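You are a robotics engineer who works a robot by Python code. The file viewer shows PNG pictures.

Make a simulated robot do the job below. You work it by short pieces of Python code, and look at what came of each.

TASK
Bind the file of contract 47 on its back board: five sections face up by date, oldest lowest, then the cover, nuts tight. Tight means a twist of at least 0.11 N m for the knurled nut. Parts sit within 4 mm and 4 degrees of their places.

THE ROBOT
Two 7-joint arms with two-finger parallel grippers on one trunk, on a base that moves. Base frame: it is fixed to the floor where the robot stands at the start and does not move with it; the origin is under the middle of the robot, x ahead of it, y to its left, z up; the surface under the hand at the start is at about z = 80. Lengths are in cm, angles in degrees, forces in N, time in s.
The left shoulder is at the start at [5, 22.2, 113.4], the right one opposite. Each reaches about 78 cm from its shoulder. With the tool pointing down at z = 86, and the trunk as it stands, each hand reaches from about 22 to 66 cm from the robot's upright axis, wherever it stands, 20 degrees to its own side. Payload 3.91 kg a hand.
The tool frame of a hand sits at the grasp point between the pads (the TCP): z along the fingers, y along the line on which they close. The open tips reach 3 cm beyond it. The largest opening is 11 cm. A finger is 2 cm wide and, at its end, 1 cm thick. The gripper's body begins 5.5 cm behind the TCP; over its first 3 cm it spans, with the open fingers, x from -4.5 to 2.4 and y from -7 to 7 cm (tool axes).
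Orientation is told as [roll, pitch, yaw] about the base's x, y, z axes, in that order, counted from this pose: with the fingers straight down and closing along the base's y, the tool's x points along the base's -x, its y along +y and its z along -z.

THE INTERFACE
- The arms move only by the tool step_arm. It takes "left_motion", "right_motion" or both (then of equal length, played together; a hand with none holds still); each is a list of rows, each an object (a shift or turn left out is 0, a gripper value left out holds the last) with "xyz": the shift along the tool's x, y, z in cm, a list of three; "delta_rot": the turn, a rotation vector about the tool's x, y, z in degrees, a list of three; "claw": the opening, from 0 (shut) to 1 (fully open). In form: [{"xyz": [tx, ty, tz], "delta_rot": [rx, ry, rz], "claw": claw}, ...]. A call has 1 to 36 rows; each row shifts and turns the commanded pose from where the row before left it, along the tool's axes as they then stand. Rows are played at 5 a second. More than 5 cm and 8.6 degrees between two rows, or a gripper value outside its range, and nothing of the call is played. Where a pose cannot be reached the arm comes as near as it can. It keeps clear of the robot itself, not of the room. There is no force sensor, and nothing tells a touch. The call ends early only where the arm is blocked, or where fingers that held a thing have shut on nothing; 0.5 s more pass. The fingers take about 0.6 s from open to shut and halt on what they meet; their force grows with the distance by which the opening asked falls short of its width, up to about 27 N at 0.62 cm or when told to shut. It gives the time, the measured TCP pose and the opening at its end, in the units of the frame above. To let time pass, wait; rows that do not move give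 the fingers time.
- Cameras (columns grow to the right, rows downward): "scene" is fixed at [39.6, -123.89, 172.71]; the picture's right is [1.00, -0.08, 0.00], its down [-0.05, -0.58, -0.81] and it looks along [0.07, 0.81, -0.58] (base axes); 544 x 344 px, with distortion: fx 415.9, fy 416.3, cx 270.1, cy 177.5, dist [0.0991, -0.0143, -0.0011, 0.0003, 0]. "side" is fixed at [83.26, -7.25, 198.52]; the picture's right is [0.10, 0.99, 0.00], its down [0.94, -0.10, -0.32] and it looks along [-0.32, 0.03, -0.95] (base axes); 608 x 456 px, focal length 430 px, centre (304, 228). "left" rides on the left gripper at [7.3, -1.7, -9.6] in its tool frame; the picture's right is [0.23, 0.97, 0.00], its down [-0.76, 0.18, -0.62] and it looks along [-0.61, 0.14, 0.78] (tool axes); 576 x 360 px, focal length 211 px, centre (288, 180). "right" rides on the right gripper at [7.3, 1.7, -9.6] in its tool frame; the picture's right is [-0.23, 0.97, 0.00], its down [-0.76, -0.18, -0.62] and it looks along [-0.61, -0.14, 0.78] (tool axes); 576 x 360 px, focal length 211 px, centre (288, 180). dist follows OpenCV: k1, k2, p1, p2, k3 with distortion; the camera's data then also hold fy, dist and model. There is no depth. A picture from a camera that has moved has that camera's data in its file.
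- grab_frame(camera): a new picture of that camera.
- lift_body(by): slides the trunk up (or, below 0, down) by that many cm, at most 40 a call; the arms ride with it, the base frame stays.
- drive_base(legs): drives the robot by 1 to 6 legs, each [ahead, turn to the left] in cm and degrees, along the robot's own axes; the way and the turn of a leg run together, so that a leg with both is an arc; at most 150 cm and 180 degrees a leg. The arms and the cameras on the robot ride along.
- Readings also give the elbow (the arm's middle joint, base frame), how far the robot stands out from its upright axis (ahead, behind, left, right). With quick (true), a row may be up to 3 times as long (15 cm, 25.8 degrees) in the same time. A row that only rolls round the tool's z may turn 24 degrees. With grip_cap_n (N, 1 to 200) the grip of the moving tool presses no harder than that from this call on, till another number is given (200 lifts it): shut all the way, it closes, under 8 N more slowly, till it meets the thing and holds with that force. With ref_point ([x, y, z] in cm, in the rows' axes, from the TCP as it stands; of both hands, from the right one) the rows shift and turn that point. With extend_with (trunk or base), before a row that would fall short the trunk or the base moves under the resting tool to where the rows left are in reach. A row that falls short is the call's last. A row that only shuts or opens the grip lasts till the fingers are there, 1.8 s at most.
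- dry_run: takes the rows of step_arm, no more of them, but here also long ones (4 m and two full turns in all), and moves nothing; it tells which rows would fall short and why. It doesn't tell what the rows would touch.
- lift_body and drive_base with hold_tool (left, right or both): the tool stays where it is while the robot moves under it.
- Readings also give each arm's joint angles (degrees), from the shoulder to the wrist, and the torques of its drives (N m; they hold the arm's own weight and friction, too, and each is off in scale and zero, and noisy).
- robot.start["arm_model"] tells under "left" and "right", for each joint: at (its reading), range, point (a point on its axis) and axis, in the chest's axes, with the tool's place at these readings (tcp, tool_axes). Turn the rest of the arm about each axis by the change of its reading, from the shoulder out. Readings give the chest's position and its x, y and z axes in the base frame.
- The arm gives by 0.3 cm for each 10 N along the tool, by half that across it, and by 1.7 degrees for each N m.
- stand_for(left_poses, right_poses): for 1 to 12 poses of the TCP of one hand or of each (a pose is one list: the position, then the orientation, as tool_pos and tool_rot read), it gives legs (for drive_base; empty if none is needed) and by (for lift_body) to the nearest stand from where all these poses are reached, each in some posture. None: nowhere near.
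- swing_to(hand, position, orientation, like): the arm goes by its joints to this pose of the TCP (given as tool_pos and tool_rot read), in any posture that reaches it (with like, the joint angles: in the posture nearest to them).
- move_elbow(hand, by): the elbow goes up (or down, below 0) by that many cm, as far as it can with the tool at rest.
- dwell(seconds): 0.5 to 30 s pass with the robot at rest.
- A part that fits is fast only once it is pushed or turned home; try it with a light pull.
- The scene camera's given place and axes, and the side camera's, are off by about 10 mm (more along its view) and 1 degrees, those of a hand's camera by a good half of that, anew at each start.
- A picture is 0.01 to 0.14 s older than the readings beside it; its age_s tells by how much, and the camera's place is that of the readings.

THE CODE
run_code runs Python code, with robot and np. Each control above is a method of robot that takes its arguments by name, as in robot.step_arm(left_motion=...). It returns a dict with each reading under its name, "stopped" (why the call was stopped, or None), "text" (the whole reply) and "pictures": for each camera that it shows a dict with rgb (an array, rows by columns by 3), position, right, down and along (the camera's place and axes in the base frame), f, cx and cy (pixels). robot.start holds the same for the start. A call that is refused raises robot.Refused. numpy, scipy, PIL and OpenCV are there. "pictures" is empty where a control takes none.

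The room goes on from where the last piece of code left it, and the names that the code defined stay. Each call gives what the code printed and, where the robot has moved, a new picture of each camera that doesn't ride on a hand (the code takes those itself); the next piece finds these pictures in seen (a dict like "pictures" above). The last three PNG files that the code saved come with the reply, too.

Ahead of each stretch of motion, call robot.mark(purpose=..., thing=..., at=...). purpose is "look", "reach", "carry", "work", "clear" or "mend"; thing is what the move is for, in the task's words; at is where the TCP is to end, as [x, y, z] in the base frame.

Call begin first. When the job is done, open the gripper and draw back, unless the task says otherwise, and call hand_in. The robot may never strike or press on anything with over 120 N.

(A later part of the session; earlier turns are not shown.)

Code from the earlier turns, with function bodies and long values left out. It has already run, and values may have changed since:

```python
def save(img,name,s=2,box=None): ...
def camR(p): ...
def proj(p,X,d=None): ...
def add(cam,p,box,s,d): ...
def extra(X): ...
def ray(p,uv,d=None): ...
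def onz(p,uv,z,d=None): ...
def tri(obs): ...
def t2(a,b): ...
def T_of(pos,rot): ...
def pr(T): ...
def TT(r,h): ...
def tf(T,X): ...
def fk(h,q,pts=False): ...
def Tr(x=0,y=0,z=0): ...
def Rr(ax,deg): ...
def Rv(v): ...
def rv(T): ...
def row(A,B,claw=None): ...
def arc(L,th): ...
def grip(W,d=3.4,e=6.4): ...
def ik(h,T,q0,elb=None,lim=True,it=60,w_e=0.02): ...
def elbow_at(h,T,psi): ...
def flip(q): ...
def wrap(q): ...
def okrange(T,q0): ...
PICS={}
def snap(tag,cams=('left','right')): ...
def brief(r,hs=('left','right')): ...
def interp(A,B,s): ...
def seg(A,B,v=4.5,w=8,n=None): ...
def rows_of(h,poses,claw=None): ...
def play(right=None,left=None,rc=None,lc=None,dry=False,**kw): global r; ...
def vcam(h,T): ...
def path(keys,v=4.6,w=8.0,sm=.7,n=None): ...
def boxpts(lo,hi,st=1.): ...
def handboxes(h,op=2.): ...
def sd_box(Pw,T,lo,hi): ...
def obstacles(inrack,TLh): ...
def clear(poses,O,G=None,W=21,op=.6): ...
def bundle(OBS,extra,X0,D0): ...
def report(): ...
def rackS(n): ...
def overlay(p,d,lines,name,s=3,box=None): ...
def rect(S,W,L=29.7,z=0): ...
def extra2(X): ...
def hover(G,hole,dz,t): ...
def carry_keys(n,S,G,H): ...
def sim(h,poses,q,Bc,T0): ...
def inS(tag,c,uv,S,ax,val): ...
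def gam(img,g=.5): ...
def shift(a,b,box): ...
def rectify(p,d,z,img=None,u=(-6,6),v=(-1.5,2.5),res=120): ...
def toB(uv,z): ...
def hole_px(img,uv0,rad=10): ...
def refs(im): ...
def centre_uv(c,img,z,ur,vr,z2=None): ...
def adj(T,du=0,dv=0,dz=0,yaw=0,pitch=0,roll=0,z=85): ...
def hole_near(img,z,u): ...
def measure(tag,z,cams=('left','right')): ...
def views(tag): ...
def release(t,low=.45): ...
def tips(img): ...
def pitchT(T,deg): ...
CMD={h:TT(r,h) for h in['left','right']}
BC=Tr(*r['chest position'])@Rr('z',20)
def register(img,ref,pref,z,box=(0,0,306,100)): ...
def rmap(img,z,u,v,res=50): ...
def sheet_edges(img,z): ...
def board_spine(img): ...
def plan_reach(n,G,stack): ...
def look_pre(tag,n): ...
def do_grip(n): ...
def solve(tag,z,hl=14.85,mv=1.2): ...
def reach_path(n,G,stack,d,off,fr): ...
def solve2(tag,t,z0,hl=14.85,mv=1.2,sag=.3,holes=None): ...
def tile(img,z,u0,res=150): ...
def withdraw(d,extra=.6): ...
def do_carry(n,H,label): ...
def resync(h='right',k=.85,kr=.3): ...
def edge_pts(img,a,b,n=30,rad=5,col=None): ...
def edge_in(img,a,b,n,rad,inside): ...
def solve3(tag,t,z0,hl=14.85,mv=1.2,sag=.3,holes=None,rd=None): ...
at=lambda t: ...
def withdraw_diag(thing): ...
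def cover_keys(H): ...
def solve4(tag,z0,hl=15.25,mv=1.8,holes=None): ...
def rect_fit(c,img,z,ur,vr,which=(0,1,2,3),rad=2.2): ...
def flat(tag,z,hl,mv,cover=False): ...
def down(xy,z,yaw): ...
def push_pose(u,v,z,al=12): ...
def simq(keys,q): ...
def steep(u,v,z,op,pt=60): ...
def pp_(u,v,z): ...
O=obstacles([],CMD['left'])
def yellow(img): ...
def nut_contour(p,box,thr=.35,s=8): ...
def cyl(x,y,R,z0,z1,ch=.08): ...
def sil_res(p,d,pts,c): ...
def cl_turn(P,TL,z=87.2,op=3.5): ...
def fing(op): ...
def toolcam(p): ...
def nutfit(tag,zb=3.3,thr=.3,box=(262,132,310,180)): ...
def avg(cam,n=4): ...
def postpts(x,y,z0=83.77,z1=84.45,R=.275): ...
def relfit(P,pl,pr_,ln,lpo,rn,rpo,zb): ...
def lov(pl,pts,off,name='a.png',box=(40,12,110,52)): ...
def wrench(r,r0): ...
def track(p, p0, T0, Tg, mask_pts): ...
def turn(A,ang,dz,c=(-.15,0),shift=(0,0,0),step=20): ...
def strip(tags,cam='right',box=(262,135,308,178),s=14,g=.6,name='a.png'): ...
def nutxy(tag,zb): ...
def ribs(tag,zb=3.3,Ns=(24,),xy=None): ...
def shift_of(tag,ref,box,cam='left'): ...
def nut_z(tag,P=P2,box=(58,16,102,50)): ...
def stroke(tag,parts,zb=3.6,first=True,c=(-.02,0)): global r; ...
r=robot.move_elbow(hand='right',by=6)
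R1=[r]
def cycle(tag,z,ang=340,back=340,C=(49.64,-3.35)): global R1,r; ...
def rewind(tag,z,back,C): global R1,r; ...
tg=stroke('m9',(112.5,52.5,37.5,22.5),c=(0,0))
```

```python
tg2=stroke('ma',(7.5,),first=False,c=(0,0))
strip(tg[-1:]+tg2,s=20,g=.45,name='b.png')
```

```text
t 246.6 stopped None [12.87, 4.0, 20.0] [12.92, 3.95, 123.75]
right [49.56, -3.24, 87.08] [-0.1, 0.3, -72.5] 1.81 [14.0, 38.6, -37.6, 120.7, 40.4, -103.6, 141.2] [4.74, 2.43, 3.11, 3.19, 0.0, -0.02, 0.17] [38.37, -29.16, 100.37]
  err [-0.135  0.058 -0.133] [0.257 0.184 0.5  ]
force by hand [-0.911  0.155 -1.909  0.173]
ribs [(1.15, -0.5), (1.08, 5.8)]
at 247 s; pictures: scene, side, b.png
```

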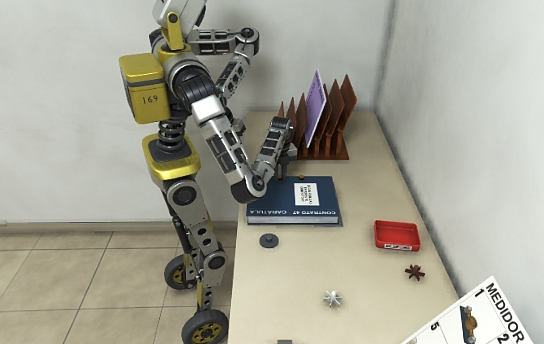

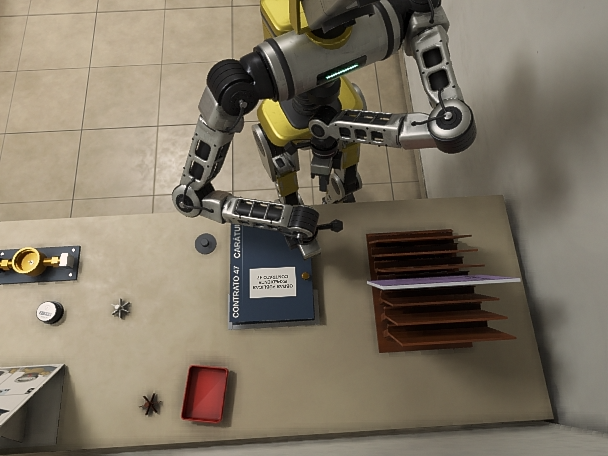

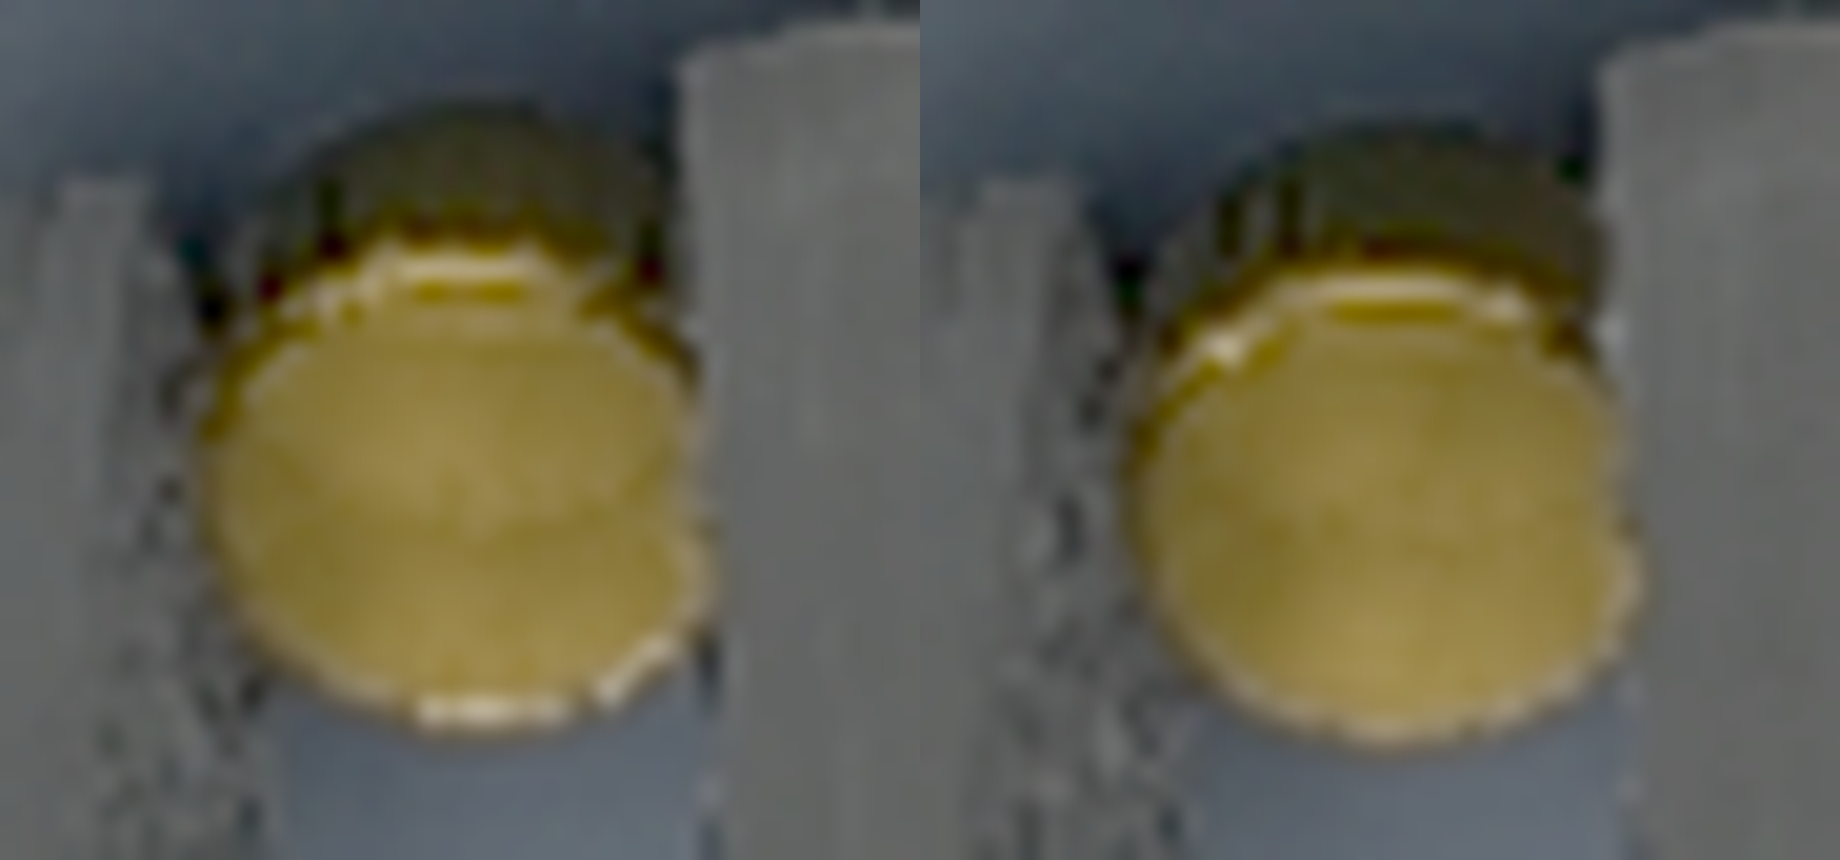

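```python
A=CMD['right'];q0=np.array(r['right_joint angles'])
E=down((46,-27),101,-40)
pp=path([A,Tr(0,0,7)@A,E],sm=.5)
qs,er,el=sim('right',pp,q0,BC,A);print(len(pp),qs[-1].round(),er.max(),qs[:,5].min(),clear(pp,O,op=6))
t=play(right=pp,dry=True);print(t);assert 'every row is in reach' in t
robot.mark(purpose='clear',thing='bound file',at=list(E[:3,3]))
pp=[A]+pp
play(right=pp,rc=np.linspace(3.6/11,8/11,len(pp)),left=[CMD['left']]*len(pp),lc=6/11)
for c in('left','right','side','scene'):PICS['end',c]=avg(c)
print(rect_fit('side',PICS['end','side']['rgb'],83.77,(-15.45,15.1),(-20.45,1.75),(1,2,3)))
save(gam(PICS['end','left']['rgb'],.6),'a.png',5,(0,0,330,90))
save(gam(PICS['end','right']['rgb'],.7),'b.png',3)
save(gam(PICS['end','scene']['rgb'],.8),'c.png',10,(235,160,355,240))
```

```text
8 [ -43.   52.   52.  139.   73. -111.   77.] 0.004843684961707812 -115.0 {'table': (7.0, 0), 'posts': (3.6, 0), 'left': (7.2, 0), 'stack': (2.9, 0), 'disc': (14.9, 5), 'star': (27.9, 7), 'n1': (19.7, 7), 'nut2': (3.1, 0)}
every row is in reach
t 249.3 stopped None [12.87, 4.0, 20.0] [12.91, 3.86, 123.64]
right [45.95, -26.88, 100.99] [0.1, 0.0, -40.0] 7.98 [19.7, 127.5, -53.2, 139.6, 95.5, -45.9, 83.7] [0.47, 7.38, 3.42, -0.64, -0.02, -0.03, 0.01] [29.35, -39.78, 139.69]
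  err [-0.05  0.12 -0.01] [ 0.077 -0.064  0.   ]
t 249.3 stopped None [12.87, 4.0, 20.0] [12.91, 3.86, 123.64]
left [33.96, 4.08, 94.12] [-17.0, -6.3, 70.9] 6.01 [92.5, -14.4, -115.9, 123.8, -119.2, 76.8, 15.2] [8.13, 0.8, 4.74, 0.88, -0.27, 0.16, 0.06] [39.73, 27.37, 123.83]
  err [-0.04  0.08  0.12] [ 0.213 -0.096 -0.009]
[ 15.279  -0.606 -20.491  -1.047   1.748  -0.431]
at 249 s; pictures: scene, side, a.png, b.png, c.png
```

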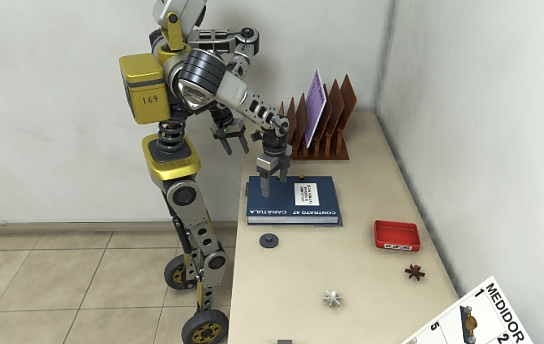

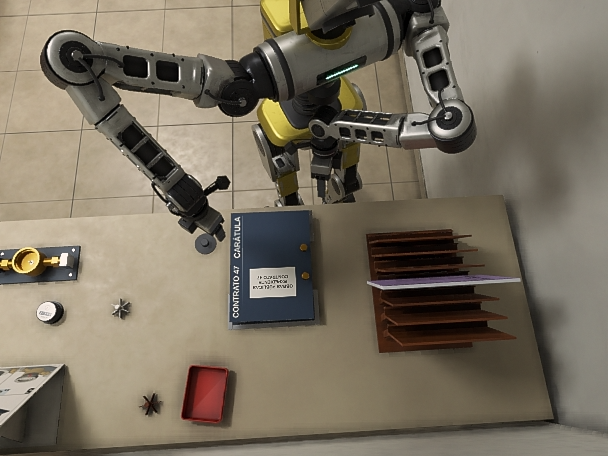

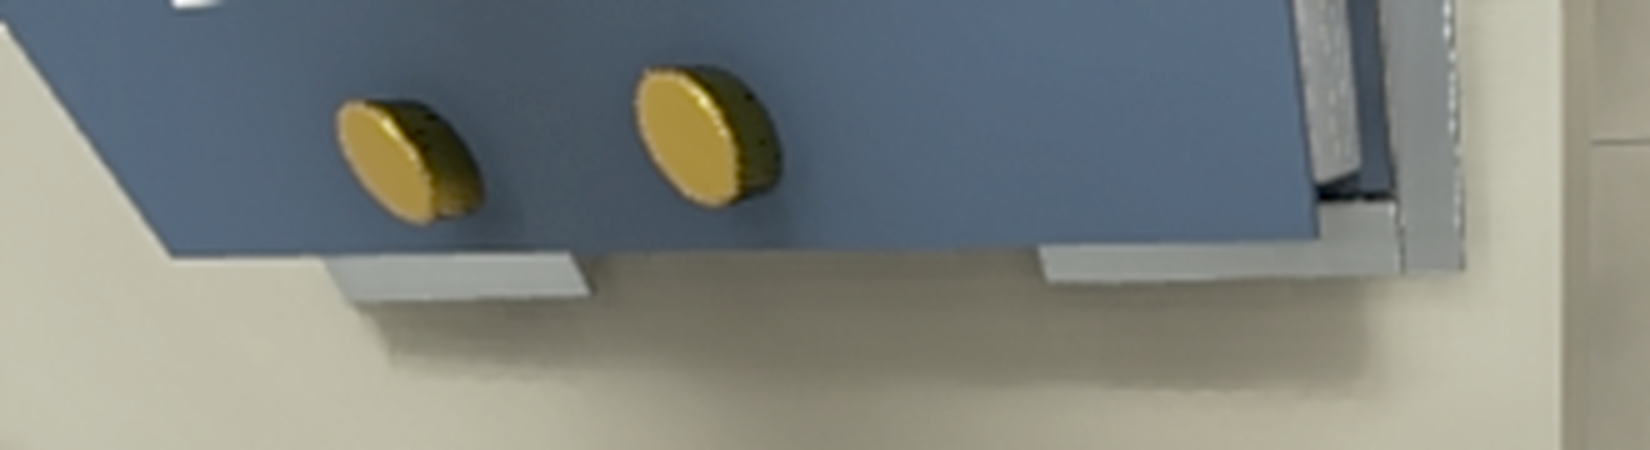

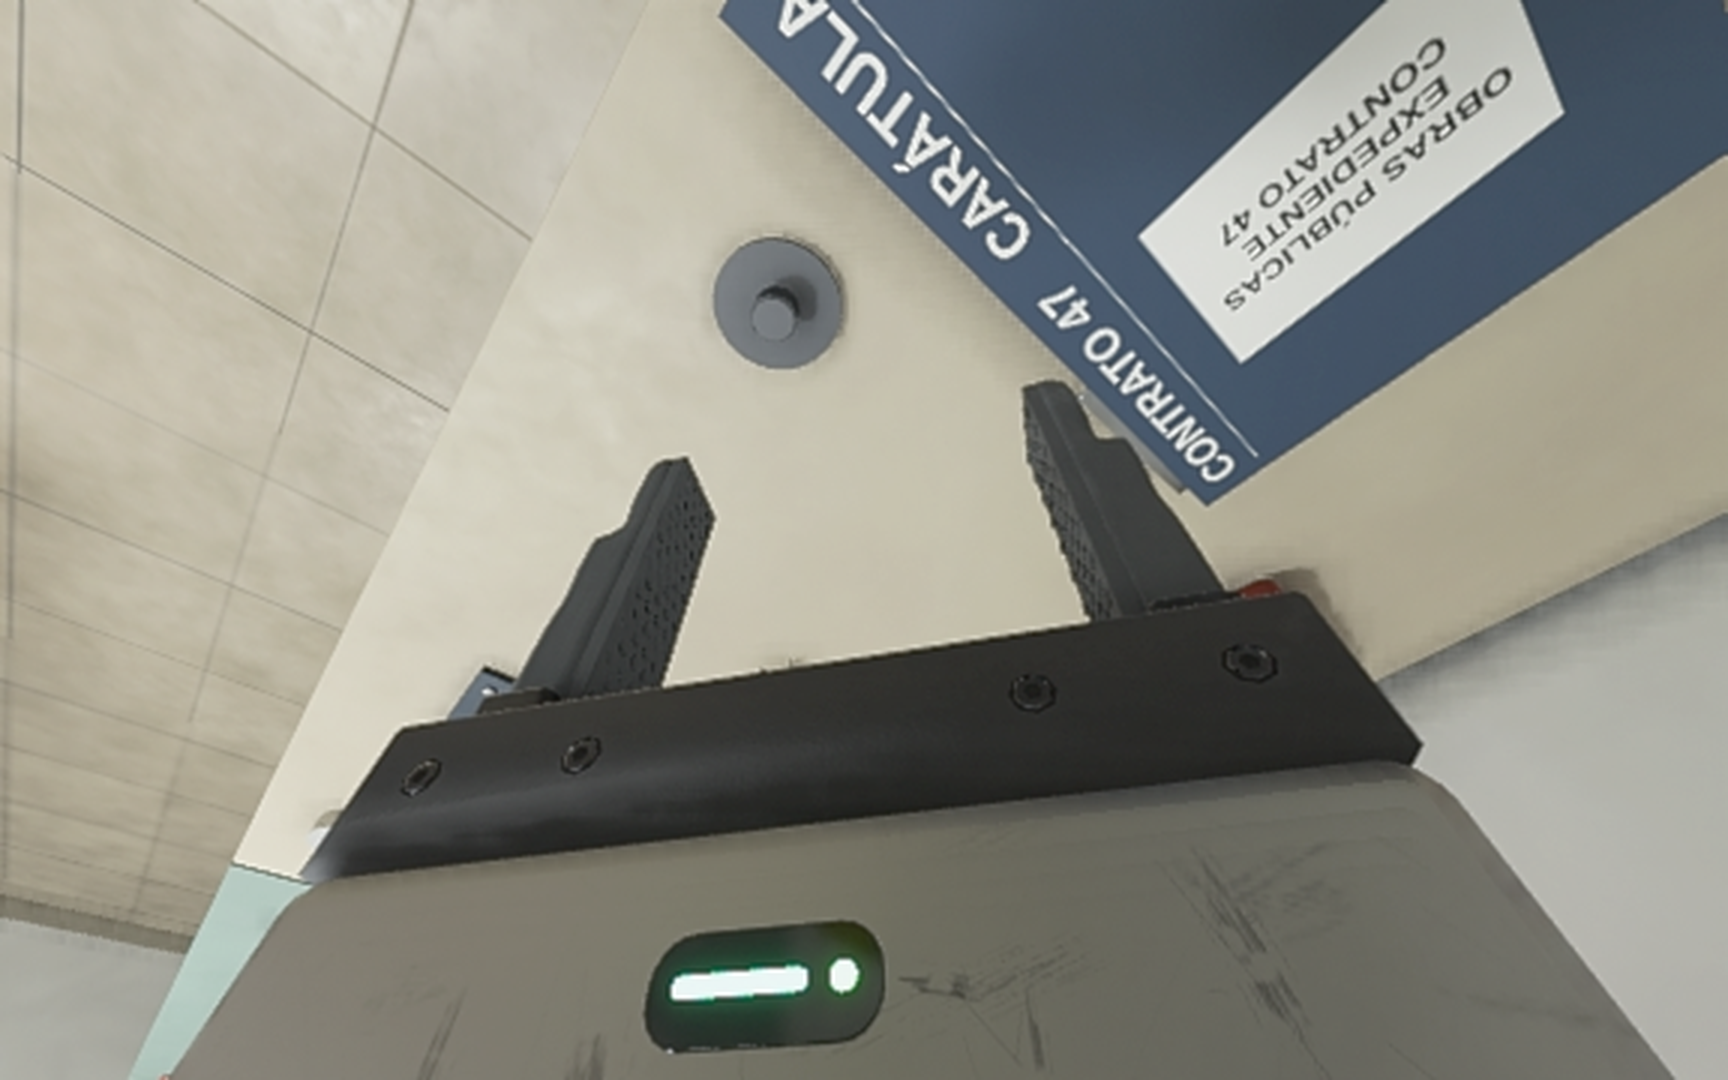

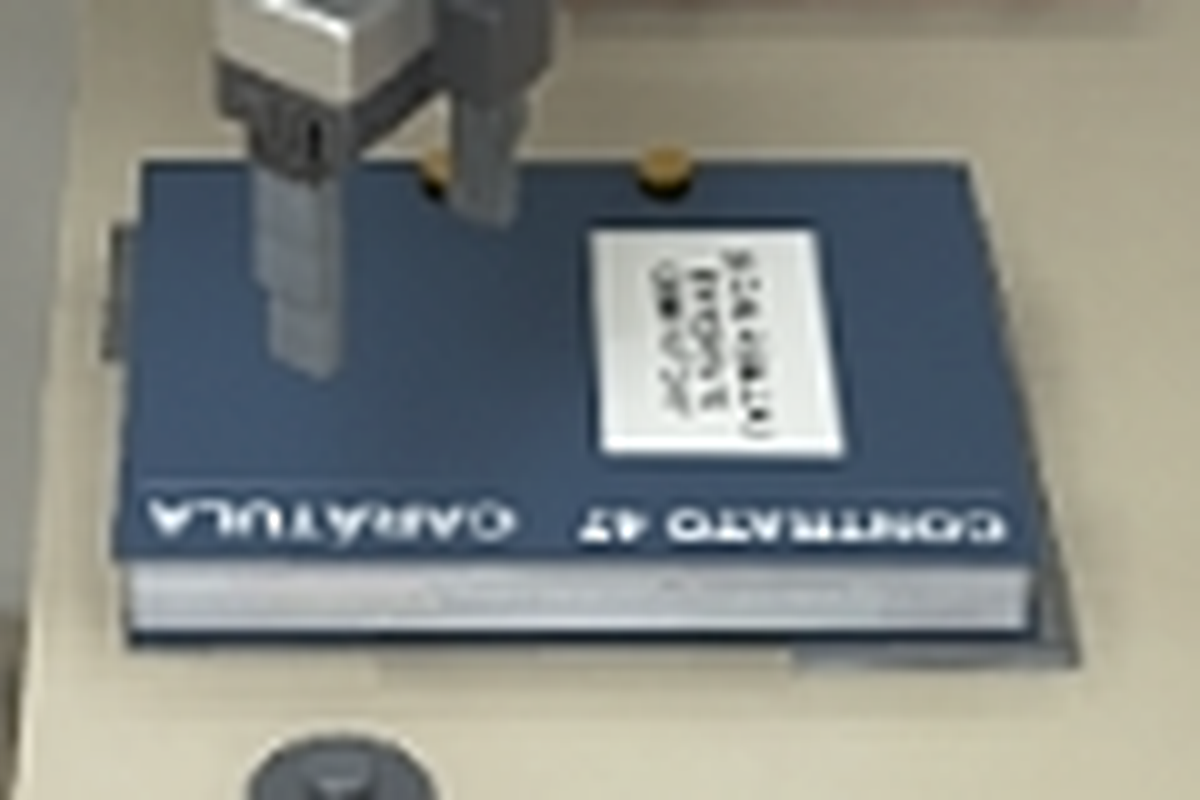

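Request:
hand_in()

```text
Handed in.
```

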